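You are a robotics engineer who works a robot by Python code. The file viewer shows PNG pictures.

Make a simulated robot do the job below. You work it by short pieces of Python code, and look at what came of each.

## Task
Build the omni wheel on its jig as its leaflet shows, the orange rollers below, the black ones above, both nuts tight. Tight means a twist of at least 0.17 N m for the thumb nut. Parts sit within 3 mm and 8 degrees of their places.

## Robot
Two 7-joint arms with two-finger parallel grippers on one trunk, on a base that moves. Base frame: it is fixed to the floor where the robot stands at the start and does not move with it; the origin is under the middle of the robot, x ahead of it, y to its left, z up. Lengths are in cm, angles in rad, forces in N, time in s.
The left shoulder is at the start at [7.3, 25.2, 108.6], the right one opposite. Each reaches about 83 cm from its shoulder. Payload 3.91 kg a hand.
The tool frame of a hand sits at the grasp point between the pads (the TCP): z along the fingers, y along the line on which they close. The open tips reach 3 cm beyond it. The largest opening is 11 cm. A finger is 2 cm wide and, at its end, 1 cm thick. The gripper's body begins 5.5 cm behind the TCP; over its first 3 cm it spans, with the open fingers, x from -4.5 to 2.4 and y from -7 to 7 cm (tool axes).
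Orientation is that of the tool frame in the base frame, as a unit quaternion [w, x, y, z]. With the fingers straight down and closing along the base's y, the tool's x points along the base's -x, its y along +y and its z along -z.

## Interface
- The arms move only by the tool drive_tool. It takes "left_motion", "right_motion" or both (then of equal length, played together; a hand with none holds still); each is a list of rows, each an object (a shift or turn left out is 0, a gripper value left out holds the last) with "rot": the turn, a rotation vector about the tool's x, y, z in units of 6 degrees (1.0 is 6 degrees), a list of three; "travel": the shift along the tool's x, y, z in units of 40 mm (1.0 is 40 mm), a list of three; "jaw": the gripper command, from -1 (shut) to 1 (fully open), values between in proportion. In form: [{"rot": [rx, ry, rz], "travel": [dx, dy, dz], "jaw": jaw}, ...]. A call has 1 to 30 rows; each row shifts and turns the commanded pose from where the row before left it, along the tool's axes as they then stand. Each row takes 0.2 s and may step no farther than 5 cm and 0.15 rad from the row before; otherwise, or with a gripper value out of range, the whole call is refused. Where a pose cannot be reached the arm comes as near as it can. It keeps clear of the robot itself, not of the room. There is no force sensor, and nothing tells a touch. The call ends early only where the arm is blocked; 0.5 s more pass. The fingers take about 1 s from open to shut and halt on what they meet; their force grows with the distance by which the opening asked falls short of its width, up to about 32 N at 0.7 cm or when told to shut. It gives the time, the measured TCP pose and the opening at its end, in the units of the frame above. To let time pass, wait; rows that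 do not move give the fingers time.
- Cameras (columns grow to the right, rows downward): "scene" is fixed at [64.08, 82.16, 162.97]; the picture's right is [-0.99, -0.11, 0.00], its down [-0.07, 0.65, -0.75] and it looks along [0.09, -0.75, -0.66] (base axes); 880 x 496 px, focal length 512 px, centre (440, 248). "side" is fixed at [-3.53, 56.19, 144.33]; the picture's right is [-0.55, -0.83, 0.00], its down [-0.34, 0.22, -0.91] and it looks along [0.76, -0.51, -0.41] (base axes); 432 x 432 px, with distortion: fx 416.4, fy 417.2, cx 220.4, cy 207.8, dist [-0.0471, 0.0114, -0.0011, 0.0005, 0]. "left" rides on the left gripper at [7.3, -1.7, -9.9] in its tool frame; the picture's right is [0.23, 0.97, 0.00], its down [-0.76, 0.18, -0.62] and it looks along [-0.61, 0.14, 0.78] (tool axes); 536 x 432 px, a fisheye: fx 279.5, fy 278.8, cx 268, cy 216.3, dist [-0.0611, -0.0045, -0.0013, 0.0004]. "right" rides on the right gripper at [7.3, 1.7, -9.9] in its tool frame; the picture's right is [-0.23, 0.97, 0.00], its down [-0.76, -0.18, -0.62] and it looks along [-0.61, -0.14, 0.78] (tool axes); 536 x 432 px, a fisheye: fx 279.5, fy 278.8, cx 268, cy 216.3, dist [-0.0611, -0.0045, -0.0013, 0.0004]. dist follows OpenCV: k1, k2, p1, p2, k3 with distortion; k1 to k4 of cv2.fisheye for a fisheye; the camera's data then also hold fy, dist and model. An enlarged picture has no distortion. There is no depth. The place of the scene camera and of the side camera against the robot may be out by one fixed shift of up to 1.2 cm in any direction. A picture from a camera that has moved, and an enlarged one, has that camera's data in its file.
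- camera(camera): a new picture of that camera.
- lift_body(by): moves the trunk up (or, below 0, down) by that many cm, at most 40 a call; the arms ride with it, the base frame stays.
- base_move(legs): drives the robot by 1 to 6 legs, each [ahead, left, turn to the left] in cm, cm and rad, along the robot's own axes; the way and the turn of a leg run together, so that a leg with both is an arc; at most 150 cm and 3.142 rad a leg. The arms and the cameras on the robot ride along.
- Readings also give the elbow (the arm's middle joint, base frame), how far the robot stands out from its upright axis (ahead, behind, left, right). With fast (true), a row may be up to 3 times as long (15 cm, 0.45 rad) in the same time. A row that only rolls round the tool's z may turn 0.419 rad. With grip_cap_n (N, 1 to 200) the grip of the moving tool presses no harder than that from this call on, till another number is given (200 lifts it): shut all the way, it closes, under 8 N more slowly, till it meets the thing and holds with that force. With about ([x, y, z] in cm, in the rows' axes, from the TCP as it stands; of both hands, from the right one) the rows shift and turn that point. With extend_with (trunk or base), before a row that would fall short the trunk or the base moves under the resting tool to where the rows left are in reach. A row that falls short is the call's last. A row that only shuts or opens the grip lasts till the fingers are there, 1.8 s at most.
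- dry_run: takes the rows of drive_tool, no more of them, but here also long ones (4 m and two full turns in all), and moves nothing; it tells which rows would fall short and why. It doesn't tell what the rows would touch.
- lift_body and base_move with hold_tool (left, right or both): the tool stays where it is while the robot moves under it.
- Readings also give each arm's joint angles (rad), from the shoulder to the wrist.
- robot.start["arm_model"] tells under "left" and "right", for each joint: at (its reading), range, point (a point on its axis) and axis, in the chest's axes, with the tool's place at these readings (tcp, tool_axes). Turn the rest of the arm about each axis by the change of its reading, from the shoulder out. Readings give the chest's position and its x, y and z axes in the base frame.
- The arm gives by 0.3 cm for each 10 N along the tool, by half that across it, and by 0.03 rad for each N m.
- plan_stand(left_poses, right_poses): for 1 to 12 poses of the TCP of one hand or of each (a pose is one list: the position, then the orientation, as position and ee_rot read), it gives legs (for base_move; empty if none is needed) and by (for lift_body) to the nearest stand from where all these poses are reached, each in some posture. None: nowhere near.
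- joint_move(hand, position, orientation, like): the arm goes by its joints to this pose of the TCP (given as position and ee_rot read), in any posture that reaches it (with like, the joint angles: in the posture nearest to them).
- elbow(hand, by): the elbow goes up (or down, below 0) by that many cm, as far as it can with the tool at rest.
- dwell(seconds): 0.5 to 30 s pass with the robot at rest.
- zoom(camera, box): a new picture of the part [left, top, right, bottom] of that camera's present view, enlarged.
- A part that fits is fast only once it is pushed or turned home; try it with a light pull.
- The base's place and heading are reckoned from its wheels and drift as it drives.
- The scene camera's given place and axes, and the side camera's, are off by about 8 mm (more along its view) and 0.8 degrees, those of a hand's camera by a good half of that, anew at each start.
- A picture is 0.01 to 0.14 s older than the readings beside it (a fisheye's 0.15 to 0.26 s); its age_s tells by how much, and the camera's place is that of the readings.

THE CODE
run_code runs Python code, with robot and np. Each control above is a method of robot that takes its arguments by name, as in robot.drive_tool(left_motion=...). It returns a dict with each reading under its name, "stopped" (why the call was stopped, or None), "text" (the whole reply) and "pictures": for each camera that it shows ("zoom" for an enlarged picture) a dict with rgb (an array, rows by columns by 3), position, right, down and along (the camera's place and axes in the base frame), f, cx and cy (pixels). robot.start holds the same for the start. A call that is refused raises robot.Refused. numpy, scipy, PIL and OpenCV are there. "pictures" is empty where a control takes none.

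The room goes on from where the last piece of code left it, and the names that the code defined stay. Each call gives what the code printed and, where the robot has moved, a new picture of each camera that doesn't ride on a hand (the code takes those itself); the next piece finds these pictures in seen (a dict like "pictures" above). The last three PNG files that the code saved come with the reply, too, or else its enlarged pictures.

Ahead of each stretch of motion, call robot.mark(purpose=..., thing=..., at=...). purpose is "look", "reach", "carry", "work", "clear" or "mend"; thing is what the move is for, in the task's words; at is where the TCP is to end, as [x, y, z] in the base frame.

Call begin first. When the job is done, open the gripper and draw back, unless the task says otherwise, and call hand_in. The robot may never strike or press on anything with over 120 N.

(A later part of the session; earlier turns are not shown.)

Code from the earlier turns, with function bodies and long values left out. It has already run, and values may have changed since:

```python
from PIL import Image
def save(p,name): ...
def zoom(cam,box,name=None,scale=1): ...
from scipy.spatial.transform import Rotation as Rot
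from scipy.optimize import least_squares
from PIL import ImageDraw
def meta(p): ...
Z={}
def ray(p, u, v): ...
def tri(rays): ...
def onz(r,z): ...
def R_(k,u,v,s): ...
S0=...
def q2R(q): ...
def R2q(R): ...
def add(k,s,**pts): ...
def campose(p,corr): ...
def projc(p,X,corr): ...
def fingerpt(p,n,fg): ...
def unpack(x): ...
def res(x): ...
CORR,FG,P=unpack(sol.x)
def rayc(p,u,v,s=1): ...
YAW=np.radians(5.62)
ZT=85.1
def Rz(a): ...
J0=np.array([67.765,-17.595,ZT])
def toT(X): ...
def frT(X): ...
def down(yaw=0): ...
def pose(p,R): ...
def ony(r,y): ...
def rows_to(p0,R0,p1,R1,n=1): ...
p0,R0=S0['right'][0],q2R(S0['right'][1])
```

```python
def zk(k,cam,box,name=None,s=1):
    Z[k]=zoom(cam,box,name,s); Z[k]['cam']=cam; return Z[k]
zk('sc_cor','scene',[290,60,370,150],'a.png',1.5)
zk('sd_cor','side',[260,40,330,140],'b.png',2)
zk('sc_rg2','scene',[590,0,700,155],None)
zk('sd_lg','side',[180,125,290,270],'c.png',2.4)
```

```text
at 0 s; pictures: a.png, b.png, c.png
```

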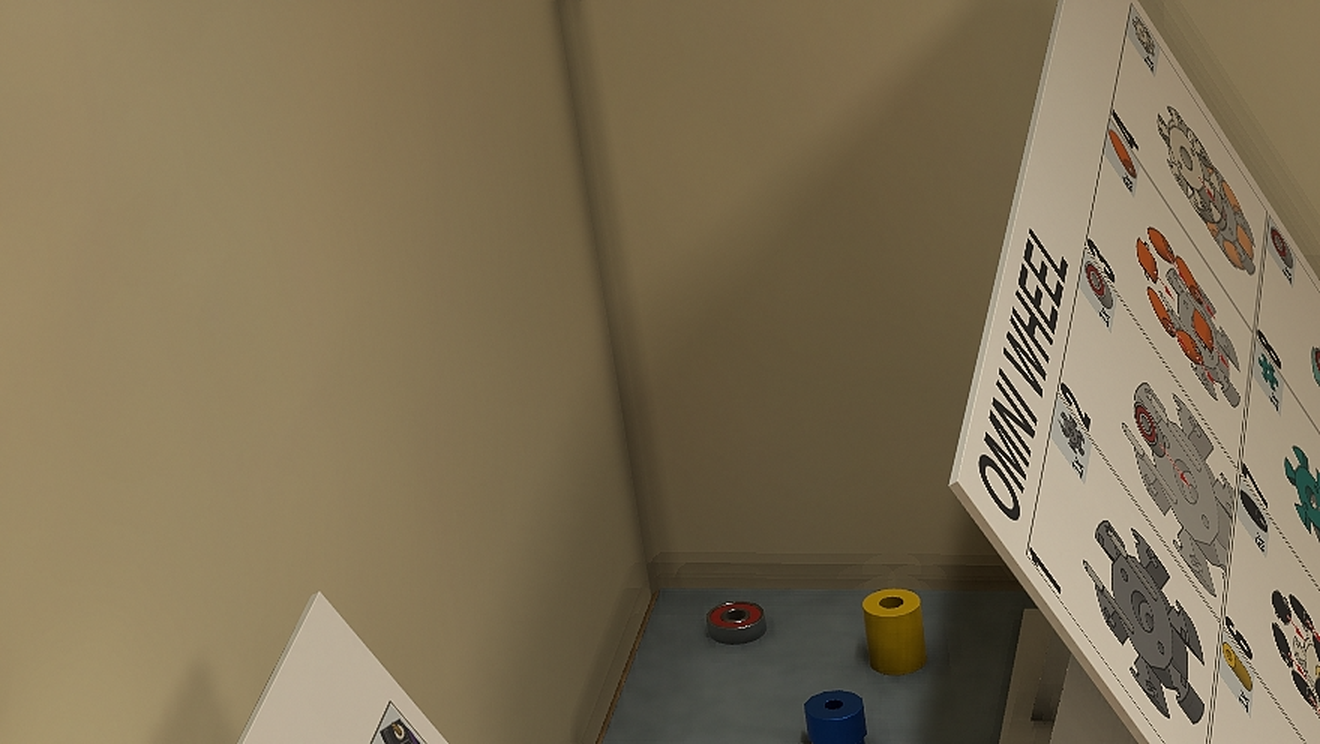

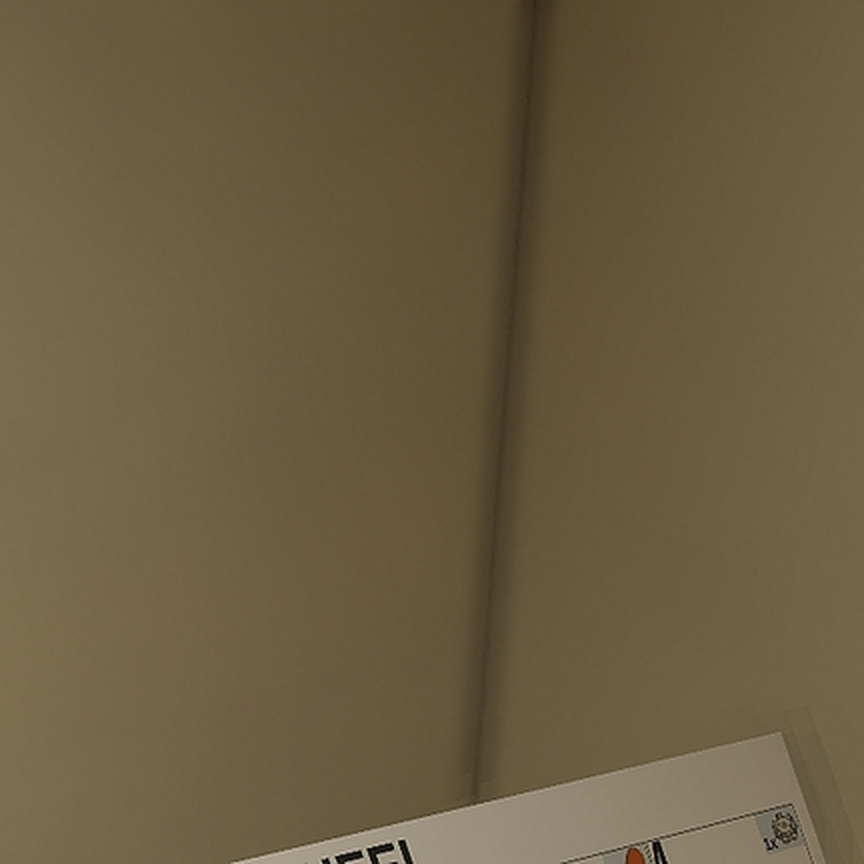

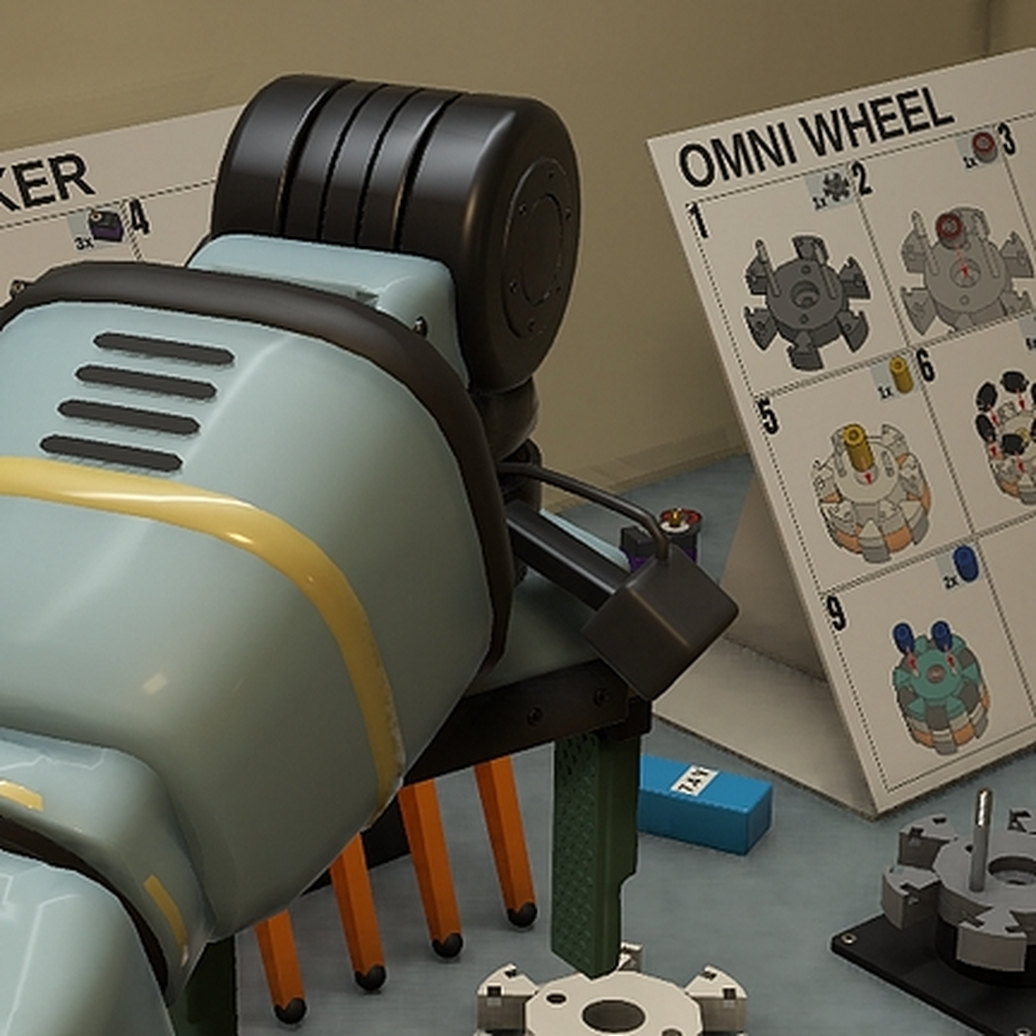

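```python
def isect2(r1,r2):
    A=np.array([r1[1][:2],-r2[1][:2]]).T; t=np.linalg.solve(A,r2[0][:2]-r1[0][:2]); return r1[0]+t[0]*r1[1]
for a in [(560,0),(602,290),(640,520)]:
    for b in [(533,10),(502,420),(475,790)]:
        print(toT(isect2(rayc('sc_cor',*a,1.5),rayc('sd_cor',*b,2)))[:2],end=' ')
    print()
print('table corner',toT(onz(rayc('sc_cor',659,590,1.5),ZT)),toT(onz(rayc('sc_cor',654,590,1.5),ZT)))
AM=robot.start['arm_model']
def rotm(a,t):
    K=np.array([[0,-a[2],a[1]],[a[2],0,-a[0]],[-a[1],a[0],0]]); return np.eye(3)+np.sin(t)*K+(1-np.cos(t))*K@K
for h in AM:
    m=AM[h]; m['P']=np.array(m['point']); A=np.array(m['axis']); m['A']=A/np.linalg.norm(A,axis=1)[:,None]; m['q0']=np.array(m['at']); m['lim']=np.array(m['range'])
    U,_,Vt=np.linalg.svd(np.array(m['tool_axes']).T); m['R0']=U@Vt; m['t0']=np.array(m['tcp'])
def fk(h,q,chest):
    # chest=(pos,R); gives joint points, axes, tcp, R
    m=AM[h]; R=chest[1].copy(); t=chest[0].copy(); Ps=[];As=[]
    for i in range(7):
        p=R@m['P'][i]+t; a=R@m['A'][i]; Ps.append(p);As.append(a)
        Q=rotm(a,q[i]-m['q0'][i]); R=Q@R; t=Q@(t-p)+p
    return np.array(Ps),np.array(As),R@m['t0']+t,R@m['R0']
def chest_of(r): return np.array(r['chest position']),np.array(r['chest axes']).T
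CH0=chest_of(robot.start)
for h in AM:
    Ps,As,t,R=fk(h,robot.start[h+'_joint angles'],CH0); print(h,t,Ps[3],Ps[5],[round(np.linalg.norm(Ps[i+1]-Ps[i]),2) for i in range(6)])
    print(' elbow offset check',np.dot(Ps[3]-Ps[1],As[2]),np.linalg.norm(np.cross(Ps[3]-Ps[1],As[2])),np.dot(Ps[5]-Ps[3],As[4]),np.linalg.norm(np.cross(Ps[5]-Ps[3],As[4])))
# rail end corners by triangulation
tl,Rl=S0['left'][0],q2R(S0['left'][1]); tr,Rr=S0['right'][0],q2R(S0['right'][1])
def toolplane(r,t,R,ax,val):
    o=(r[0]-t)@R; d=r[1]@R; return o+d*(val-o[ax])/d[ax]
for n,px in dict(railLowEnd=(628,734),railTopEnd=(630,655),carrLow=(645,735)).items(): print(n,toolplane(rayc('sd_lg',*px,2.4),tl,Rl,0,2.4))
for n,px in dict(a=(647,512),b=(659,466),c=(543,510),d=(549,463)).items():
    print(n,[toolplane(rayc('sc_rg',*px,1.5),tr,Rr,1,y) for y in (6,6.5,7)])
zk('r_full','right',[40,100,520,400],'a.png',2)
```

```text
[ 46.25  -49.259] [ 46.256 -49.283] [ 46.289 -49.409] 
[ 46.46  -49.508] [ 46.466 -49.532] [ 46.499 -49.658] 
[ 46.377 -49.409] [ 46.383 -49.433] [ 46.416 -49.559] 
table corner [ 45.509 -47.26    0.   ] [ 45.702 -47.257   0.   ]
left [ 54.083  19.542 104.955] [ 36.605  41.301 110.763] [ 54.072  19.546 123.955] [np.float64(7.0), np.float64(9.98), np.float64(23.49), np.float64(10.27), np.float64(20.89), np.float64(5.5)]
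 elbow offset check -33.28256657833914 3.0036536563012888 -30.714961830520767 2.999013595408275
right [ 38.34  -20.072 112.971] [ 19.312 -44.369 133.216] [ 38.313 -20.077 131.967] [np.float64(7.0), np.float64(9.98), np.float64(23.49), np.float64(10.28), np.float64(20.88), np.float64(5.5)]
 elbow offset check 33.28370759959559 2.999940171511515 30.719789824811897 2.994614458481078
railLowEnd [ 2.4   -5.456 -5.141]
railTopEnd [ 2.4   -5.444 -7.398]
carrLow [ 2.4   -6.015 -4.959]
a [array([ 2.233,  6.   , -5.741]), array([ 2.083,  6.5  , -5.972]), array([ 1.933,  7.   , -6.202])]
b [array([ 2.196,  6.   , -7.778]), array([ 2.047,  6.5  , -7.998]), array([ 1.897,  7.   , -8.218])]
c [array([-1.986,  6.   , -5.603]), array([-2.115,  6.5  , -5.834]), array([-2.243,  7.   , -6.066])]
d [array([-2.217,  6.   , -7.682]), array([-2.344,  6.5  , -7.903]), array([-2.471,  7.   , -8.123])]
at 0 s; pictures: a.png
```

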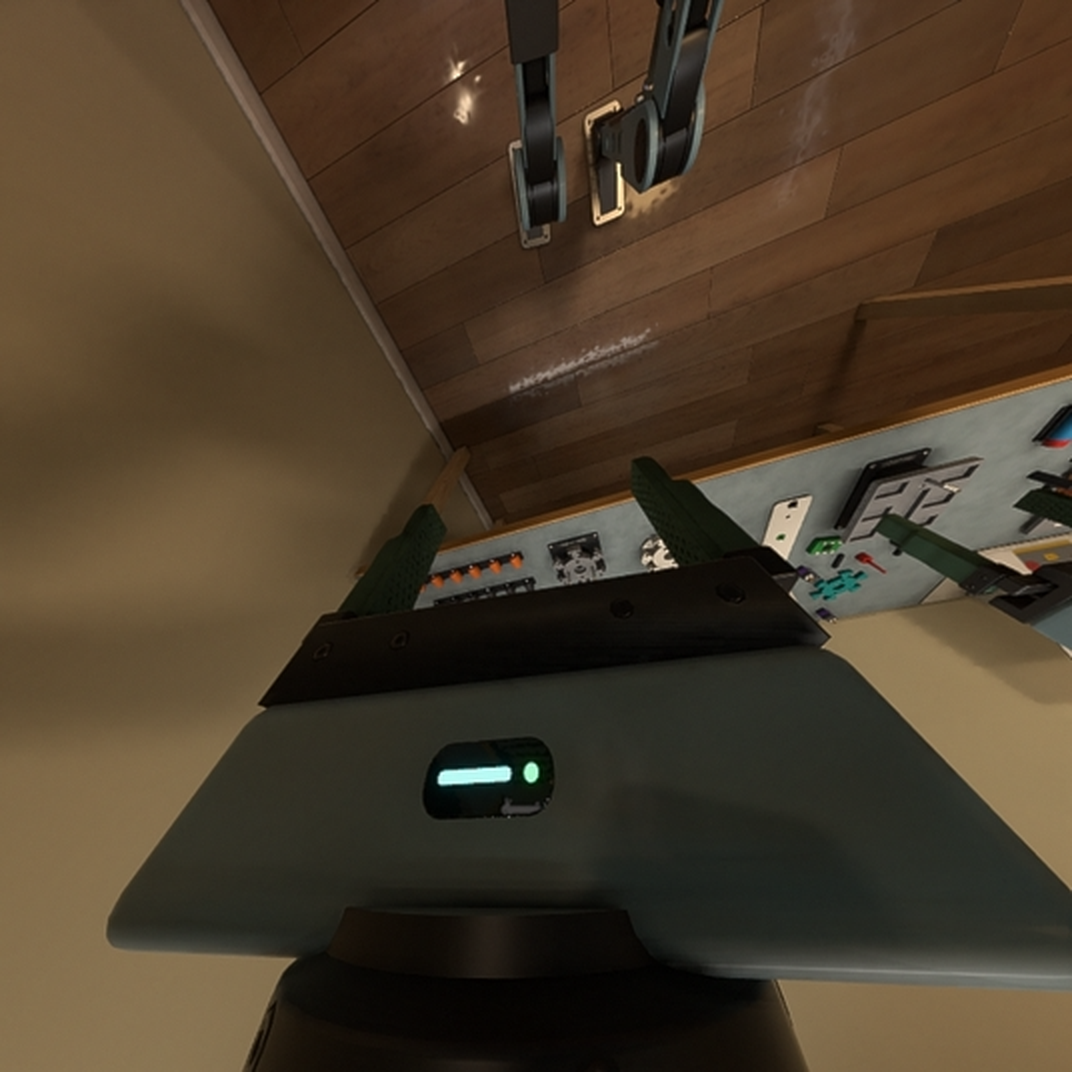

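```python
for n,px in dict(ll=(317,618),lr=(762,557),ul=(258,705),ur=(832,637),bl=(108,930)).items(): print(n,toolplane(rayc('r_full',*px,2),tr,Rr,0,2.3))
print('leg mid',toT(onz(rayc('r_full',860,315,2),0)),'leg right',toT(onz(rayc('r_full',465,452,2),0)))
for px in [(521,248),(551,243),(594,226),(624,216),(584,112),(616,100)]: print('foot',onz(rayc('r_full',*px,2),2))
print('knees',onz(rayc('r_full',545,226,2),46),onz(rayc('r_full',668,182,2),46))
def circ(c,a,r,n=14):
    a=a/np.linalg.norm(a); e=np.cross(a,[.31,.57,.76]); e/=np.linalg.norm(e); f=np.cross(a,e); t=np.arange(n)*2*np.pi/n
    return c+r*(np.cos(t)[:,None]*e+np.sin(t)[:,None]*f)
def boxpts(x,y,z,step=1.5):
    g=[np.linspace(a,b,max(2,int(np.ceil((b-a)/step))+1)) for a,b in (x,y,z)]
    G=np.stack(np.meshgrid(*g,indexing='ij'),-1).reshape(-1,3)
    on=np.zeros(len(G),bool)
    for i,(a,b) in enumerate((x,y,z)): on|=np.isclose(G[:,i],a)|np.isclose(G[:,i],b)
    return G[on]
def handpts(h,w):
    s=1 if h=='right' else -1
    L=[boxpts((-2.4,2.4),(-5.8,5.8),(-11,-5.4),2),boxpts((-4.5,-2.4),(-2.3,2.3),(-12,-7.3),2),boxpts((6.3,9.9),(s*1.9-1.6,s*1.9+1.6),(-12.6,-9.0),1.8),boxpts((3,7),(s*1.4-1,s*1.4+1),(-14.3,-11.3),2)]
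    for z in(-12,-14,-16): L.append(circ(np.array([0,0,z]),np.array([0,0,1.]),3.6))
    for sg in(1,-1):
        L.append(boxpts((-1.1,1.1),sorted((sg*w/2,sg*(w/2+1.6))),(-5.4,.5),2))
    body=np.vstack(L)
    tips=np.vstack([boxpts((-1,1),sorted((sg*w/2,sg*(w/2+1))),(.5,3),1.3) for sg in(1,-1)])
    return body,tips
_HP={}
def armpts(h,q,chest,w=4):
    Ps,As,t,R=fk(h,q,chest)
    key=(h,round(w,1))
    if key not in _HP: _HP[key]=handpts(h,w)
    body,tips=_HP[key]
    W=Ps[5]; fa=Ps[4]-W; fa/=np.linalg.norm(fa)
    L=[circ(W+As[5]*d,As[5],r) for d,r in((-3.9,3.3),(-3,3.9),(0,3.9),(3,3.9),(3.9,3.3))]+[np.array([W+As[5]*4.9,W-As[5]*4.9])]
    for d,r in((3.5,3.6),(5.5,4.0),(6.5,6.3),(8,6.6),(10,6.7),(12,6.6),(14,6.3),(16,5.8),(18,4.8),(21,4.3),(24,5.0),(27,5.0)): L.append(circ(W+fa*d,fa,r,18))
    fore=np.vstack(L)
    L=[circ(Ps[3]+As[3]*d,As[3],r) for d,r in((-4.8,4.6),(-3.5,5.3),(0,5.3),(3.5,5.3),(4.8,4.6))]+[np.array([Ps[3]+As[3]*6,Ps[3]-As[3]*6])]
    ua=Ps[2]-Ps[1]; ua/=np.linalg.norm(ua)
    for d in np.arange(4,31,3): L.append(circ(Ps[1]+ua*d,ua,5.3,12))
    upper=np.vstack(L)
    return dict(body=body@R.T+t,tips=tips@R.T+t,fore=fore,upper=upper,Ps=Ps,As=As,t=t,R=R)
def overlay(p,pts,name,s=1.5,col=(255,255,0),r=1.5):
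    if isinstance(p,str): p=Z[p]
    im=Image.fromarray(p['rgb']).resize((int(p['rgb'].shape[1]*s),int(p['rgb'].shape[0]*s)),Image.LANCZOS); d=ImageDraw.Draw(im)
    if not isinstance(pts,list): pts=[pts]
    cols=[col,(0,255,255),(255,0,255),(0,255,0),(255,80,80)]
    for j,Pn in enumerate(pts):
        for u,v in projc(p,np.asarray(Pn).reshape(-1,3),CORR)*s: d.ellipse([u-r,v-r,u+r,v+r],fill=cols[j%5])
    im.save(name)
aL=armpts('left',robot.start['left_joint angles'],CH0,11); aR=armpts('right',robot.start['right_joint angles'],CH0,11)
pts=[np.vstack([a[k] for a in(aL,aR)]) for k in('body','fore','upper','tips')]
overlay('sc_body',pts,'a.png',1.5); overlay('sd_body',pts,'b.png',2.4); overlay('sc_rg',pts,'c.png',1.5)
```

```text
ll [ 2.3   -5.622 -5.379]
lr [ 2.3    5.695 -5.709]
ul [ 2.3   -5.435 -7.525]
ur [ 2.3    5.528 -7.502]
bl [  2.3    -5.164 -10.127]
leg mid [ -2.577 121.299 -85.1  ] leg right [ -4.045 -42.828 -85.1  ]
foot [  9.434 -16.278   2.   ]
foot [10.529 -6.667  2.   ]
foot [10.058  7.034  2.   ]
foot [10.112 16.179  2.   ]
foot [-9.934  6.019  2.   ]
foot [-9.808 14.286  2.   ]
knees [ 15.657 -11.715  46.   ] [15.564 11.52  46.   ]
at 0 s; pictures: a.png, b.png, c.png
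```

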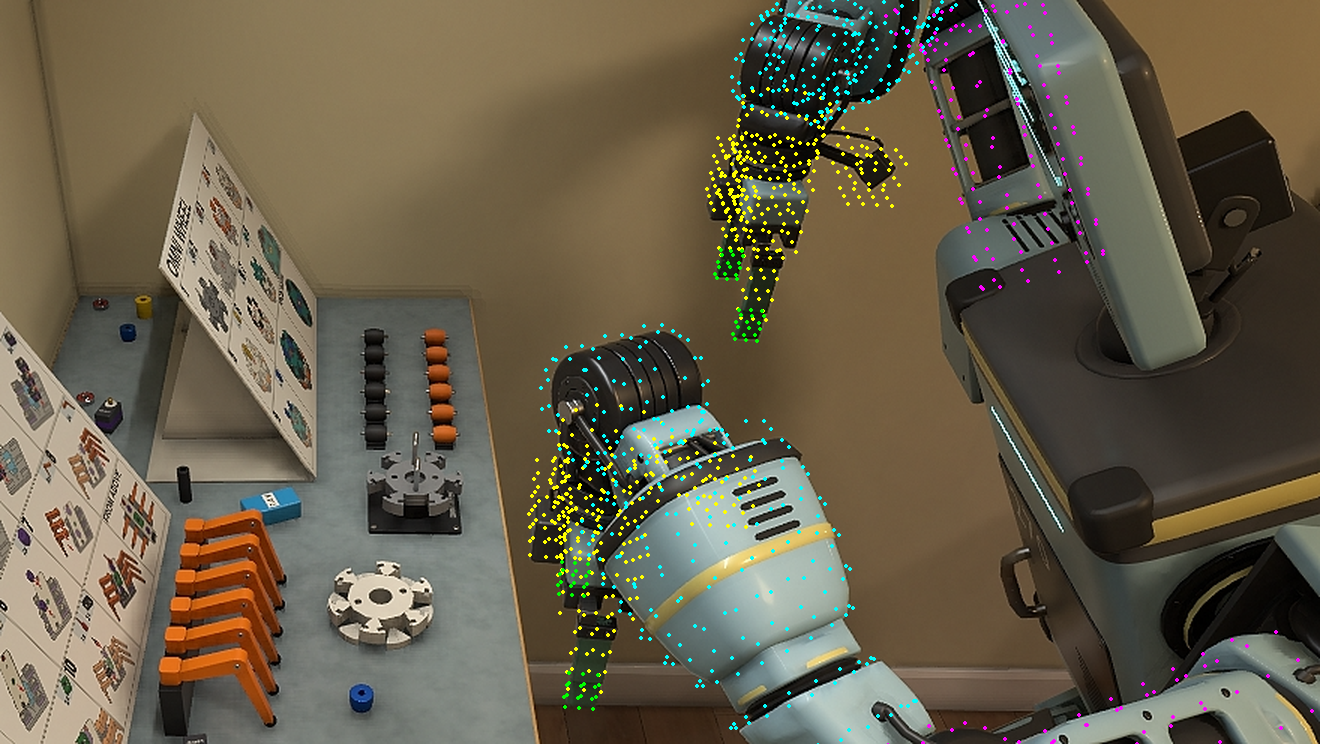

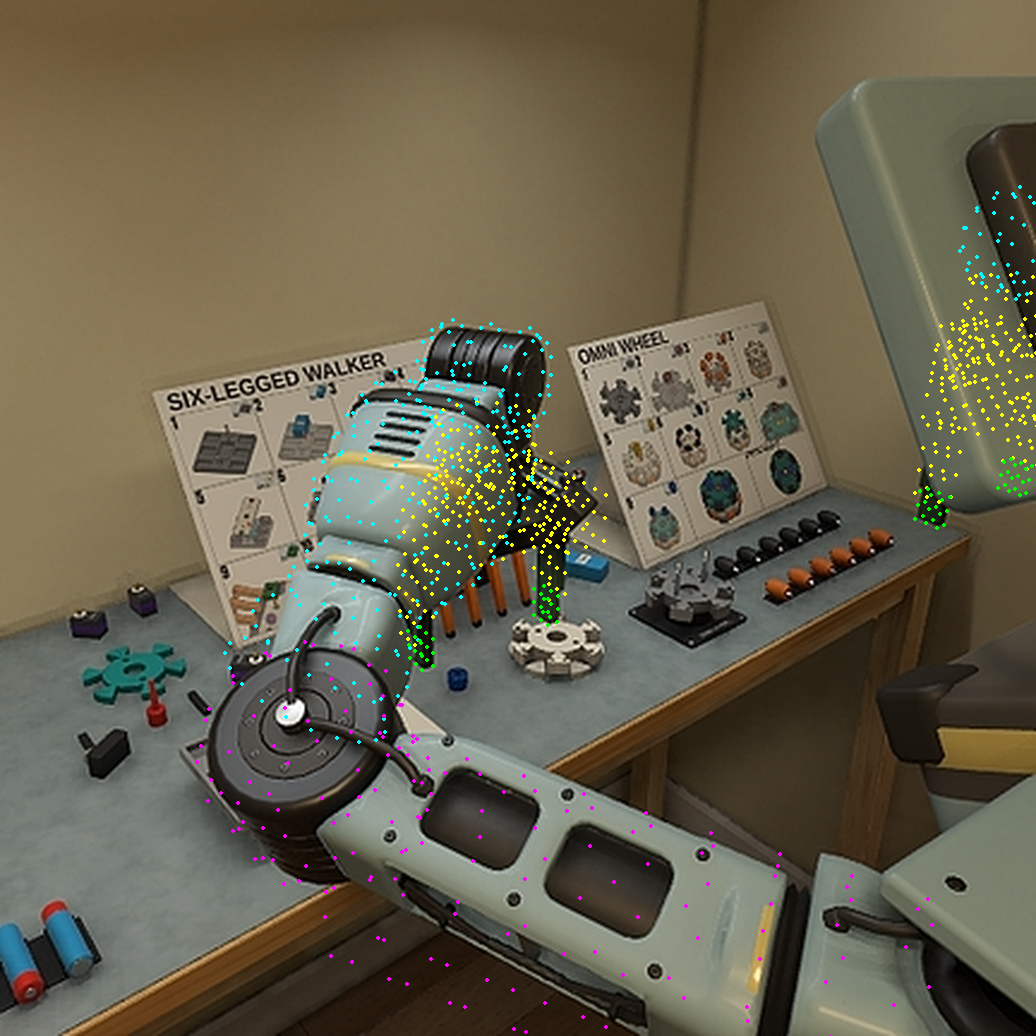

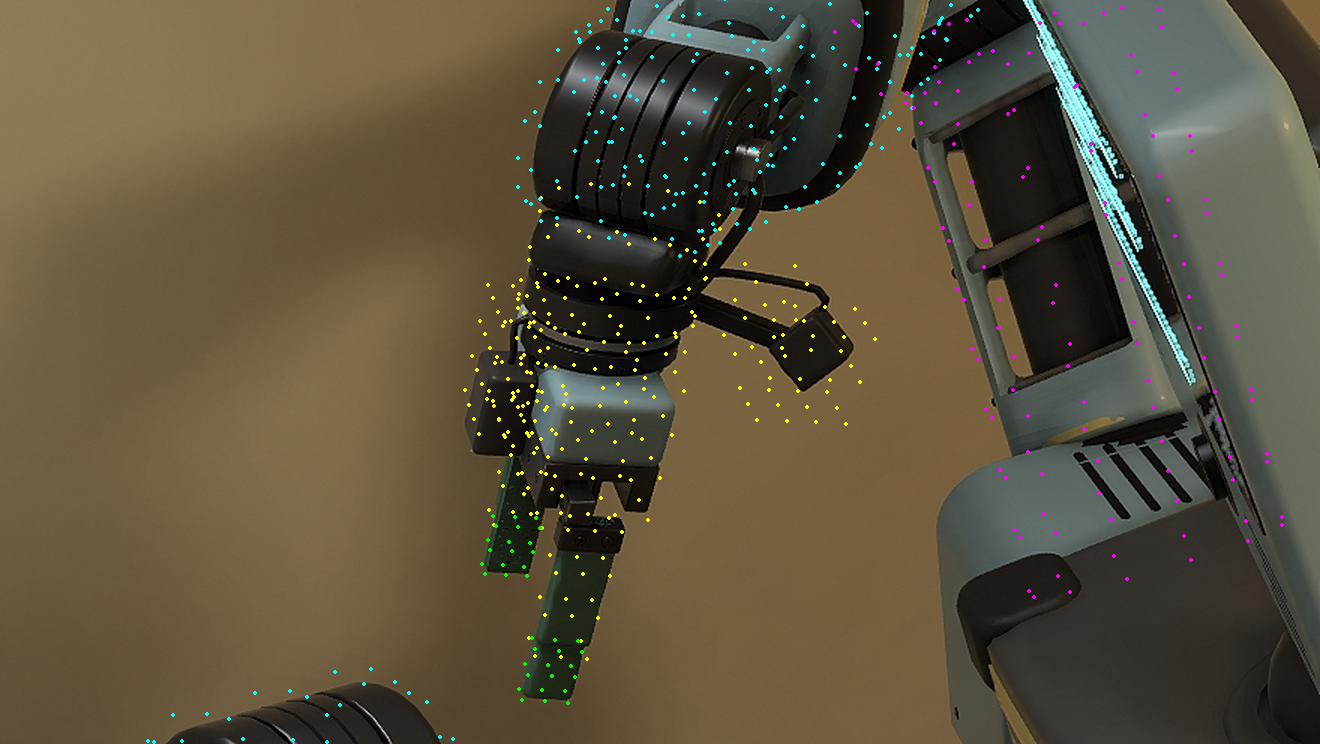

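```python
import time,os
print(os.cpu_count())
def sd_poly2(p,V):
    # signed distance of 2D points to polygon V
    d=np.full(len(p),1e9); inside=np.zeros(len(p),bool)
    for i in range(len(V)):
        a,b=V[i],V[(i+1)%len(V)]; e=b-a; w=p-a
        t=np.clip(w@e/(e@e),0,1); d=np.minimum(d,np.linalg.norm(w-t[:,None]*e,axis=1))
        c=((a[1]>p[:,1])!=(b[1]>p[:,1]))&(p[:,0]<(b[0]-a[0])*(p[:,1]-a[1])/(b[1]-a[1]+1e-12)+a[0]); inside^=c
    return np.where(inside,-d,d)
def sd_prism(T,V,v0,v1,skew=0,vref=0):
    p=np.stack([T[:,0]-skew*(T[:,1]-vref),T[:,2]],1); a=sd_poly2(p,V); b=np.maximum(v0-T[:,1],T[:,1]-v1)
    return np.where((a>0)&(b>0),np.hypot(a,b),np.maximum(a,b))
LV=np.array([[10.4,0],[25.9,26.5],[26.4,26.2],[23.3,20.5],[30,0.4],[30,0]])
def sd_box(T,lo,hi):
    q=np.maximum(np.array(lo)-T,T-np.array(hi)); return np.linalg.norm(np.maximum(q,0),axis=1)+np.minimum(q.max(1),0)
def env(T,table=True):
    D=dict(back=46.3-T[:,0],right=T[:,1]+49.3,leaf=sd_prism(T,LV,-46.3,-4.0,-0.025,-4),wleaf=sd_prism(T,LV+[15.4,0],2.3,44.6),
      servo=sd_box(T,(33.5,-17.3,0),(37.6,-12.3,3.3)),legs=sd_box(T,(11,8,0),(25,33,9.5)),jig=sd_box(T,(-5.3,-5.3,0),(5.3,5.3,8.3)),rol=sd_box(T,(-6,-36,0),(6,-10,2.4)),walk=sd_box(T,(-4,45,0),(10,60,9)))
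    if table: D['table']=np.minimum(sd_box(T,(-9.7,-47.4,-3.5),(45.5,126,0)),sd_box(T,(-7.5,-47.4,-12),(45.5,126,0)))
    return D
def trunk(phi):
    # estimated chest place for bow phi
    k=phi/np.radians(30.74); th=np.radians(42)*k; sh=np.radians(16)*k
    hx=39.5*np.sin(sh)-38.3*np.sin(th); hz=8.7+39.5*np.cos(sh)+38.3*np.cos(th)
    return np.array([hx+40*np.sin(phi),0,hz+40*np.cos(phi)]),Rot.from_rotvec([0,phi,0]).as_matrix()
print([ (d,trunk(np.radians(d))[0]) for d in (0,10,20,25,30.74,55)])
TORSO=np.vstack([boxpts((-17,12.2),(-17.5,17.5),(-34,12),3),boxpts((12,15),(-2,2),(-12,-2),2),boxpts((-6,8),(-14,14),(12,42),5),boxpts((-7,9),(-31,31),(-7,7),4),boxpts((-7,7),(-20,20),(-46,-34),4)])
def chest_at(u,v,th,phi):
    c,R=trunk(phi); Rb=Rz(YAW+th); b=frT([u,v,0]); b[2]=0
    return b+Rb@c,Rb@R
def clear(h,q,ch,w=3.5,detail=False):
    a=armpts(h,q,ch,w); T=toT(np.vstack([a['body'],a['fore'],a['upper']])); D=env(T)
    if detail: return {k:round(float(v.min()),1) for k,v in D.items() if v.min()<6}
    return a,D
TG=dict(bearB=(39.8,-20.1,.5),nut2=(36.8,-35.65,1.0),spacer=(35.4,-41.5,1.8),bearA=(41.9,-44,.5))
def smin(d,k=6): 
    m=d.min(); return m-np.log(np.exp(-k*(d-m)).sum())/k
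def grasp_res(h,q,ch,tg,want=2.5):
    a=armpts(h,q,ch,3.5); T=toT(np.vstack([a['body'],a['fore'],a['upper']])); D=env(T)
    g=toT(a['t']+a['R'][:,2]*2.6); lim=AM[h]['lim']
    r=list((g-tg)*3)+[a['R'][2,1]*25, a['R'][2,0]*2.0, min(0,-a['R'][2,2]-.8)*20]
    r+=[max(0,want-smin(D[k])) for k in('back','right','leaf','wleaf')]+[max(0,1-smin(D['servo']))]
    r+=list(np.maximum(0,lim[:,0]+.15-q)*15+np.maximum(0,q-lim[:,1]+.15)*15)+[max(0,.45-q[3])*8]
    return np.array(r)
def body_res(ch,want=2.5):
    D=env(toT(TORSO@ch[1].T+ch[0]))
    return np.array([2*max(0,want-smin(D[k])) for k in('table','right','jig','rol')])
def search(h,tg,x0,phi_fix=None):
    def f(x):
        ch=chest_at(x[0]*10,x[1]*10,x[2],x[3] if phi_fix is None else phi_fix)
        return np.r_[grasp_res(h,x[4:],ch,tg),body_res(ch),max(0,x[3]-.6)*30,max(0,.05-x[3])*30]
    s=least_squares(f,x0,max_nfev=60,diff_step=1e-4); return s
t0=time.time(); rng=np.random.default_rng(0); SOL={}
for h in('right','left'):
    out=[]
    for it in range(10):
        sg=1 if h=='right' else -1
        q=np.array([2.5,.5,rng.uniform(-2,2),1.2,rng.uniform(-2,2),rng.choice([-.8,.8]),rng.uniform(-2,2)])
        s=search(h,np.array(TG['bearA']),np.r_[-2.6,-1.2,sg*rng.uniform(.2,1.2),.4,q]); out.append((s.cost,s.x))
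    out.sort(key=lambda a:a[0]); SOL[h]=out
    for c,x in out[:4]:
        ch=chest_at(x[0]*10,x[1]*10,x[2],x[3]); a=armpts(h,x[4:],ch)
        print(h,round(c,2),x,clear(h,x[4:],ch,detail=True),'z',a['R'][:,2]@Rz(YAW),'x',a['R'][:,0]@Rz(YAW))
    print(time.time()-t0)
```

```text
2
[(0, array([  0. ,   0. , 126.5])), (10, array([  1.482,   0.   , 124.646])), (20, array([  3.236,   0.   , 119.164])), (25, array([  4.294,   0.   , 115.131])), (30.74, array([  5.706,   0.   , 109.512])), (55, array([14.671,  0.   , 76.133]))]
right 4.94 [-3.697 -0.913  0.792  0.523  2.655  0.53   2.114  1.561 -2.05  -0.267  2.852] {'back': 2.0, 'right': 1.7, 'leaf': -0.1, 'table': 1.6} z [ 0.385 -0.396 -0.834] x [ 0.599 -0.58   0.552]
right 5.03 [-3.218 -0.78   1.039  0.512  2.829  0.798  1.795  1.75  -1.251 -0.268  2.021] {'back': 1.8, 'right': 2.2, 'leaf': -0.1, 'table': 1.5} z [ 0.376 -0.451 -0.809] x [ 0.525 -0.616  0.587]
right 7.4 [-2.866 -0.803  0.669  0.594  2.373  0.241  1.67   1.69   1.532  1.149  2.574] {'back': 0.7, 'right': 1.1, 'leaf': -0.2, 'table': 2.2} z [ 0.209 -0.194 -0.959] x [-0.727  0.625 -0.285]
right 7.91 [-3.166 -0.894  0.591  0.579  2.426  0.014  1.97   1.623  0.946  0.54   0.536] {'back': 0.2, 'right': 3.6, 'leaf': -0.2, 'table': 1.4} z [ 0.217 -0.587 -0.78 ] x [ 0.26  -0.736  0.625]
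115.33296060562134
left 6.21 [-3.093 -0.942 -1.294  0.554  2.778  0.149  2.433  1.753  1.755  0.246 -1.289] {'back': 1.6, 'right': 1.4, 'leaf': -0.1, 'table': 1.7} z [ 0.509 -0.253 -0.823] x [ 0.736 -0.368  0.568]
left 7.85 [-3.429 -0.329 -0.848  0.574  2.388  0.425 -2.426  0.832  2.444 -0.567 -0.267] {'back': 0.5, 'right': 4.4, 'leaf': -0.3, 'table': 1.5} z [ 0.242 -0.565 -0.789] x [-0.296  0.731 -0.615]
left 13.72 [-3.879 -0.891 -1.44   0.559  2.764  0.496  2.401  1.33   0.001  0.442 -2.302] {'back': 4.0, 'right': -0.9, 'leaf': -0.7, 'table': 1.7} z [ 0.486  0.029 -0.873] x [-0.864 -0.136 -0.485]
left 184.1 [-2.573  1.274 -1.544  1.08   3.052  0.509  0.228  0.911  2.442  2.083 -0.399] {'back': 1.7, 'right': 2.5, 'leaf': -5.7, 'table': -6.0} z [ 0.44  -0.358 -0.823] x [ 0.535 -0.632  0.561]
226.70163416862488
at 0 s; pictures: none, as the robot has not moved
```

```python
def envT(T):
    sh=T.shape[:-1]; T=T.reshape(-1,3)
    d=np.minimum.reduce([46.3-T[:,0],T[:,1]+49.3,sd_prism(T,LV,-46.3,-4.0,-0.025,-4),sd_prism(T,LV+[15.4,0],2.3,44.6)])
    return d.reshape(sh)
def toolR(psi,al,ro):
    # table axes: yaw psi (0: camera toward the robot), pitch al about tool y, roll ro about tool x
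    return Rz(psi)@np.diag([-1.,1,-1])@Rot.from_rotvec([0,al,0]).as_matrix()@Rot.from_rotvec([ro,0,0]).as_matrix()
FD=np.array([4,6.5,8,10,12,14,16,18,21,24,27,30.7]); FR=np.array([3.8,5.6,6.3,6.5,6.5,6.2,5.8,4.8,4.3,5,5,6.5])
def handcands(h,tg,rolls=(-5,0,5),minc=.8):
    body,tips=handpts(h,3.5); out=[]
    for psi in np.radians(np.arange(-180,180,10)):
        for al in np.radians(np.arange(-45,46,5)):
            for ro in np.radians(rolls):
                R=toolR(psi,al,ro); t=np.array(tg)-R[:,2]*2.6; W=t-R[:,2]*19
                cw=envT(W[None])[0]-4.6
                if cw<minc: continue
                T=body@R.T+t; c=min(envT(T).min(),cw,sd_box(T,(33.5,-17.3,0),(37.6,-12.3,3.3)).min()+1,T[:,2].min()+1)
                if c>=minc: out.append((psi,al,ro,c,*W))
    return np.array(out)
az=np.radians(np.arange(-40,91,5)); el=np.radians(np.arange(0,86,3)); AZ,EL=[a.ravel() for a in np.meshgrid(az,el)]
FDIR=np.stack([-np.cos(AZ)*np.cos(EL),np.sin(AZ)*np.cos(EL),np.sin(EL)],1)
t0=time.time(); HC={};FC={}
for n,tg in TG.items():
    HC[n]=H=handcands('right',tg); print(n,len(H),time.time()-t0)
    FC[n]=np.array([np.minimum((envT(r[4:7]+FDIR[:,None,:]*FD[None,:,None])-FR).min(1),r[3]) for r in H])
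    E=H[:,None,4:7]+FDIR[None]*30.7
    for cmin in(1,1.5,2,2.5):
        ok=FC[n]>=cmin
        if not ok.any(): continue
        for zs in (23.5,34,41):
            dz=np.abs(E[...,2]-zs); us=np.where(ok&(dz<33),E[...,0]-np.sqrt(np.maximum(33.3**2-dz**2,0)),99)
            i,j=np.unravel_index(us.argmin(),us.shape); print('  c',cmin,'zs',zs,'us',round(us.min(),1),'hand',np.degrees(H[i,:3]).round(),'W',H[i,4:7].round(1),'az,el',np.degrees([AZ[j],EL[j]]).round(),'E',E[i,j].round(1))
```

```text
bearB 473 4.805743932723999
  c 1 zs 23.5 us -8.5 hand [-10.   0.   5.] W [ 40.1 -18.2  22. ] az,el [60.  0.] E [24.8  8.3 22. ]
  c 1 zs 34 us -10.9 hand [-20.   0.   5.] W [ 40.4 -18.3  22. ] az,el [-15.  48.] E [ 20.6 -23.6  44.8]
  c 1 zs 41 us -12.5 hand [-20.   0.   5.] W [ 40.4 -18.3  22. ] az,el [-15.  48.] E [ 20.6 -23.6  44.8]
  c 1.5 zs 23.5 us -7.1 hand [-30.  -5.   5.] W [ 39.1 -17.5  21.9] az,el [65.  0.] E [26.1 10.3 21.9]
  c 1.5 zs 34 us -9.0 hand [ 0.  0. -5.] W [ 39.8 -22.   22. ] az,el [ 0. 54.] E [ 21.8 -22.   46.9]
  c 1.5 zs 41 us -11.0 hand [ 0.  0. -5.] W [ 39.8 -22.   22. ] az,el [ 0. 54.] E [ 21.8 -22.   46.9]
  c 2 zs 23.5 us -3.2 hand [-10.  -5.   0.] W [ 37.9 -19.8  22. ] az,el [75.  6.] E [30.   9.7 25.2]
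  c 2 zs 34 us -5.7 hand [-20.  -5.   5.] W [ 38.7 -17.7  21.9] az,el [20. 60.] E [ 24.3 -12.4  48.5]
  c 2 zs 41 us -8.2 hand [-20.  -5.   5.] W [ 38.7 -17.7  21.9] az,el [20. 60.] E [ 24.3 -12.4  48.5]
  c 2.5 zs 23.5 us 2.3 hand [-30.  -5.  -5.] W [ 37.2 -20.8  21.9] az,el [80. 30.] E [32.6  5.4 37.3]
  c 2.5 zs 34 us -0.9 hand [-30.  -5.  -5.] W [ 37.2 -20.8  21.9] az,el [75. 42.] E [31.3  1.2 42.5]
  c 2.5 zs 41 us -3.1 hand [-30.  -5.  -5.] W [ 37.2 -20.8  21.9] az,el [-25.  72.] E [ 28.6 -24.8  51.1]
nut2 603 17.84504508972168
  c 1 zs 23.5 us -8.4 hand [-100.  -45.   -5.] W [ 37.6 -20.3  16.2] az,el [65. 12.] E [24.9  6.9 22.6]
  c 1 zs 34 us -10.7 hand [10. 10.  0.] W [ 40.5 -35.   22.3] az,el [15. 48.] E [ 20.7 -29.7  45.1]
  c 1 zs 41 us -12.4 hand [10. 10.  0.] W [ 40.5 -35.   22.3] az,el [15. 48.] E [ 20.7 -29.7  45.1]
  c 1.5 zs 23.5 us -7.3 hand [-90. -45.   5.] W [ 38.7 -20.4  16.2] az,el [65.  9.] E [25.9  7.  21. ]
  c 1.5 zs 34 us -9.0 hand [10. 10.  5.] W [ 40.2 -33.1  22.2] az,el [20. 51.] E [ 22.  -26.5  46. ]
  c 1.5 zs 41 us -10.9 hand [10. 10.  5.] W [ 40.2 -33.1  22.2] az,el [20. 51.] E [ 22.  -26.5  46. ]
  c 2 zs 23.5 us -6.0 hand [-100.  -45.   -5.] W [ 37.6 -20.3  16.2] az,el [70. 12.] E [27.3  7.9 22.6]
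  c 2 zs 34 us -6.7 hand [40. 10.  0.] W [ 39.7 -33.2  22.3] az,el [-15.  57.] E [ 23.5 -37.6  48. ]
  c 2 zs 41 us -9.0 hand [40. 10.  0.] W [ 39.7 -33.2  22.3] az,el [-15.  57.] E [ 23.5 -37.6  48. ]
  c 2.5 zs 23.5 us -1.2 hand [-90. -40.   5.] W [ 38.7 -21.8  17.5] az,el [75. 24.] E [31.4  5.3 30. ]
  c 2.5 zs 34 us -3.5 hand [-30.  10.  -5.] W [ 39.1 -39.1  22.2] az,el [20. 63.] E [ 26.  -34.4  49.5]
  c 2.5 zs 41 us -6.2 hand [-30.  10.  -5.] W [ 39.1 -39.1  22.2] az,el [20. 63.] E [ 26.  -34.4  49.5]
spacer 289 31.646324396133423
  c 1 zs 23.5 us -5.4 hand [20. 15.  0.] W [ 40.7 -39.6  22.7] az,el [45. 36.] E [ 23.1 -22.   40.7]
  c 1 zs 34 us -11.2 hand [10. 15.  5.] W [ 40.6 -38.7  22.6] az,el [ 5. 48.] E [ 20.1 -36.9  45.4]
  c 1 zs 41 us -12.9 hand [10. 15.  5.] W [ 40.6 -38.7  22.6] az,el [ 5. 48.] E [ 20.1 -36.9  45.4]
  c 1.5 zs 23.5 us -3.4 hand [50. 20.  0.] W [ 40.1 -35.8  22.1] az,el [60. 30.] E [ 26.9 -12.8  37.4]
  c 1.5 zs 34 us -9.1 hand [20. 15.  5.] W [ 40.  -37.8  22.6] az,el [20. 51.] E [ 21.8 -31.2  46.4]
  c 1.5 zs 41 us -11.1 hand [-20.  10.   5.] W [ 39.6 -41.   23. ] az,el [ 0. 54.] E [ 21.5 -41.   47.8]
  c 2 zs 23.5 us -1.5 hand [40. 15.  0.] W [ 39.7 -37.9  22.7] az,el [65. 30.] E [ 28.4 -13.8  38. ]
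  c 2 zs 34 us -7.1 hand [40. 15.  0.] W [ 39.7 -37.9  22.7] az,el [ 0. 57.] E [ 23.  -37.9  48.4]
  c 2 zs 41 us -9.5 hand [40. 15.  0.] W [ 39.7 -37.9  22.7] az,el [ 0. 57.] E [ 23.  -37.9  48.4]
  c 2.5 zs 23.5 us -0.1 hand [-100.  -25.    5.] W [ 38.8 -32.9  21.3] az,el [75. 24.] E [31.6 -5.8 33.8]
  c 2.5 zs 34 us -2.6 hand [80. 30. -5.] W [ 39.1 -31.2  20.4] az,el [50. 57.] E [ 28.4 -18.4  46.2]
  c 2.5 zs 41 us -5.2 hand [-100.  -20.    5.] W [ 38.5 -34.6  22. ] az,el [20. 66.] E [ 26.8 -30.3  50.1]
bearA 62 39.119892835617065
  c 1 zs 23.5 us -1.2 hand [-50. -25.  -5.] W [ 34.6 -38.2  20. ] az,el [85.  0.] E [31.9 -7.7 20. ]
  c 1 zs 34 us -1.9 hand [-30. -20.   5.] W [ 36.5 -38.7  20.7] az,el [75. 42.] E [ 30.6 -16.7  41.3]
  c 1 zs 41 us -4.2 hand [-30. -20.   5.] W [ 36.5 -38.7  20.7] az,el [25. 72.] E [ 27.9 -34.7  49.9]
  c 1.5 zs 23.5 us -0.8 hand [-30. -25.   5.] W [ 35.  -37.8  20. ] az,el [85.  0.] E [32.3 -7.2 20. ]
  c 1.5 zs 34 us 1.6 hand [-40. -30.   5.] W [ 34.9 -35.6  19.1] az,el [90. 30.] E [34.9 -9.1 34.5]
  c 1.5 zs 41 us 1.8 hand [-30. -25.   5.] W [ 35.  -37.8  20. ] az,el [90. 51.] E [ 35.  -18.5  43.9]
at 0 s; pictures: none, as the robot has not moved
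```

```python
I3=(np.zeros(3),np.eye(3))
for h in AM:
    Ps,As,t,R=fk(h,np.zeros(7),I3); print(h);print(Ps);print(As);print(t);print(R)
```

```text
left
[[  2.     18.2     0.   ]
 [  2.     25.2     0.   ]
 [  2.003  25.194  -9.985]
 [  5.002  25.188 -33.281]
 [  2.003  25.186 -43.108]
 [  2.013  25.183 -63.995]
 [  2.013  25.18  -69.497]]
[[ 0. -1.  0.]
 [ 1.  0.  0.]
 [-0.  0.  1.]
 [ 0. -1.  0.]
 [ 0.  0.  1.]
 [-0. -1.  0.]
 [-0.  0.  1.]]
[  2.017  25.177 -82.994]
[[-1. -0.  0.]
 [-0.  1. -0.]
 [-0. -0. -1.]]
right
[[  2.    -18.2     0.   ]
 [  2.    -25.2     0.   ]
 [  1.997 -25.207  -9.984]
 [  4.994 -25.199 -33.282]
 [  1.991 -25.202 -43.118]
 [  1.995 -25.209 -64.001]
 [  1.991 -25.202 -69.5  ]]
[[ 0. -1.  0.]
 [-1.  0.  0.]
 [-0. -0. -1.]
 [-0. -1.  0.]
 [-0.  0. -1.]
 [-0. -1. -0.]
 [-0.  0. -1.]]
[  1.983 -25.204 -82.997]
[[-1. -0. -0.]
 [-0.  1.  0.]
 [ 0.  0. -1.]]
at 0 s; pictures: none, as the robot has not moved
```

```python
LIM=AM['left']['lim']; FLIP=np.diag([-1.,1,-1])
_q4=np.linspace(.19,2.6,600); _d4=np.hypot(3-3*np.cos(_q4)+30.72*np.sin(_q4),-33.28-3*np.sin(_q4)-30.72*np.cos(_q4))
def wrap(a): return (a+np.pi)%(2*np.pi)-np.pi
def ikall(h,t,R,ch,sw):
    # t (N,3), R (N,3,3), sw (N,): swivel, 0 = elbow up, + = toward the arm's left. returns q (N,4,7), E, fdir, margin
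    s=1 if h=='left' else -1
    S=ch[0]+ch[1]@np.array([2,25.2*s,0]); W=t-R[:,:,2]*19; d=W-S; L=np.linalg.norm(d,axis=1); n=d/L[:,None]
    q4=np.interp(-L,-_d4,_q4); okL=(L<_d4[0])&(L>_d4[-1])
    wx=3-3*np.cos(q4)+30.72*np.sin(q4); wz=-33.28-3*np.sin(q4)-30.72*np.cos(q4); wl=np.stack([wx,0*wx,wz],1); wl/=np.linalg.norm(wl,axis=1)[:,None]
    el=np.stack([wl[:,2],0*wx,-wl[:,0]],1) # local direction to the elbow's side
    up=np.array([0,0,1.])-n*n[:,2:3]; up/=np.linalg.norm(up,axis=1)[:,None]; lf=np.cross(up,n)
    e=up*np.cos(sw)[:,None]+lf*np.sin(sw)[:,None]
    A=np.stack([n,e,np.cross(n,e)],2); B=np.stack([wl,el,np.cross(wl,el)],2); R3w=A@B.transpose(0,2,1)
    M=ch[1].T@R3w
    b=np.arcsin(np.clip(-M[:,1,2],-1,1)); a=np.arctan2(M[:,0,2],M[:,2,2]); c=np.arctan2(M[:,1,0],M[:,1,1])
    sh=[np.stack([-a,s*b,s*c],1),np.stack([wrap(-a+np.pi),wrap(s*(np.pi-b)),wrap(s*(c+np.pi))],1)]
    R4=np.zeros((len(t),3,3)); R4[:,0,0]=R4[:,2,2]=np.cos(q4); R4[:,1,1]=1; R4[:,0,2]=-np.sin(q4); R4[:,2,0]=np.sin(q4)
    Rf=R3w@R4; N=Rf.transpose(0,2,1)@R@FLIP
    b=np.arccos(np.clip(N[:,2,2],-1,1)); a=np.arctan2(N[:,1,2],N[:,0,2]); c=np.arctan2(N[:,2,1],-N[:,2,0])
    wr=[np.stack([s*a,-b,s*c],1),np.stack([wrap(s*(a+np.pi)),b,wrap(s*(c+np.pi))],1)]
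    q=np.stack([np.concatenate([x,q4[:,None],y],1) for x in sh for y in wr],1)
    mar=np.minimum(q-LIM[:,0],LIM[:,1]-q).min(2); mar[~okL]=-9
    E=S+R3w@np.array([3,0,-33.28])
    return q,mar,E,Rf[:,:,2],W,S
def ik1(h,t,R,ch,sw):
    sw=np.atleast_1d(sw).astype(float); n=len(sw); return ikall(h,np.tile(t,(n,1)),np.tile(R,(n,1,1)),ch,sw)
q,mar,E,fd,W,S=ik1('right',tr,Rr,CH0,[-.7]); 
for k in range(4): print(q[0,k],mar[0,k],fk('right',q[0,k],CH0)[2],E[0],fk('right',q[0,k],CH0)[0][3])
def handcands(h,tg,psis,als,rolls,minc):
    body,tips=handpts(h,3.5); out=[]
    for psi in np.radians(psis):
        for al in np.radians(als):
            for ro in np.radians(rolls):
                R=toolR(psi,al,ro); t=np.array(tg)-R[:,2]*2.6; W=t-R[:,2]*19
                cw=envT(W[None])[0]-4.4
                if cw<minc or W[0]<36: continue
                T=body@R.T+t; c=min(envT(T).min(),cw,sd_box(T,(33.5,-17.3,0),(37.6,-12.3,3.3)).min()+1,T[:,2].min()+1)
                if c>=minc: out.append((psi,al,ro,c,*W))
    return np.array(out)
t0=time.time()
HC['bearA']=handcands('right',TG['bearA'],np.arange(-180,180,7.5),np.arange(-30,31,2.5),[-9,-6,-3,0,3,6,9],.6)
for n in ['bearB','nut2','spacer']: HC[n]=handcands('right',TG[n],np.arange(-180,180,15),np.arange(-40,41,4),[-4,0,4],1.2)
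print({n:len(H) for n,H in HC.items()},time.time()-t0)
H=HC['bearA']; 
for r in H[np.argsort(-H[:,4])][:25]: print(np.degrees(r[:3]).round(1),r[3:].round(1))
```

```text
[-2.803  0.53  -2.505  2.024  2.58  -1.321  0.782] -1.6513770951974243 [ 38.277 -20.227 112.88 ] [ 15.596 -40.481 137.135] [ 15.602 -40.498 137.13 ]
[-2.803  0.53  -2.505  2.024 -0.561  1.321 -2.36 ] -1.6513770951974243 [ 38.299 -20.21  112.997] [ 15.596 -40.481 137.135] [ 15.602 -40.498 137.13 ]
[ 0.338  2.611  0.637  2.024  2.58  -1.321  0.782] -0.04572961268920883 [ 38.281 -20.211 113.004] [ 15.596 -40.481 137.135] [ 15.599 -40.483 137.137]
[ 0.338  2.611  0.637  2.024 -0.561  1.321 -2.36 ] -0.04572961268920883 [ 38.287 -20.204 113.002] [ 15.596 -40.481 137.135] [ 15.599 -40.483 137.137]
{'bearB': 130, 'nut2': 262, 'spacer': 120, 'bearA': 46} 21.65865135192871
[ 0. -5.  9.] [  0.7  40.  -40.6  21.8]
[-7.5 -7.5  9. ] [  0.7  39.6 -40.3  21.7]
[-15. -10.   9.] [  0.7  39.2 -39.8  21.5]
[ 0.  -7.5  9. ] [  0.8  39.1 -40.6  21.7]
[-22.5 -12.5   9. ] [  0.8  38.9 -39.1  21.3]
[ -7.5 -10.    9. ] [  0.8  38.7 -40.2  21.5]
[-15.  -12.5   9. ] [  0.9  38.3 -39.5  21.3]
[-30. -15.   6.] [  0.7  38.2 -39.3  21.2]
[  0. -10.   9.] [  0.8  38.2 -40.6  21.5]
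[-22.5 -15.    9. ] [  1.1  38.1 -38.8  21.1]
[-30.  -17.5   9. ] [  0.7  38.  -37.9  20.8]
[ -7.5 -12.5   9. ] [  0.8  37.8 -40.   21.3]
[-22.5 -15.    6. ] [  0.7  37.6 -39.8  21.2]
[-37.5 -17.5   3. ] [  0.6  37.4 -39.2  21.1]
[-15. -15.   9.] [  1.   37.4 -39.3  21.1]
[-30.  -17.5   6. ] [  1.   37.4 -38.8  21. ]
[  0.  -12.5   9. ] [  0.8  37.3 -40.6  21.3]
[-30. -20.   9.] [  1.   37.3 -37.4  20.5]
[-22.5 -17.5   9. ] [  1.3  37.3 -38.4  20.8]
[ -7.5 -15.    9. ] [  0.9  36.9 -39.9  21.1]
[-30.  -17.5   3. ] [  0.7  36.8 -39.8  21.1]
[-37.5 -25.    9. ] [  0.8  36.8 -35.8  19.8]
[-22.5 -17.5   6. ] [  0.9  36.8 -39.4  21. ]
[-37.5 -22.5   6. ] [  0.9  36.8 -37.2  20.3]
[-37.5 -17.5   0. ] [  0.8  36.7 -40.   21.1]
at 0 s; pictures: none, as the robot has not moved
```

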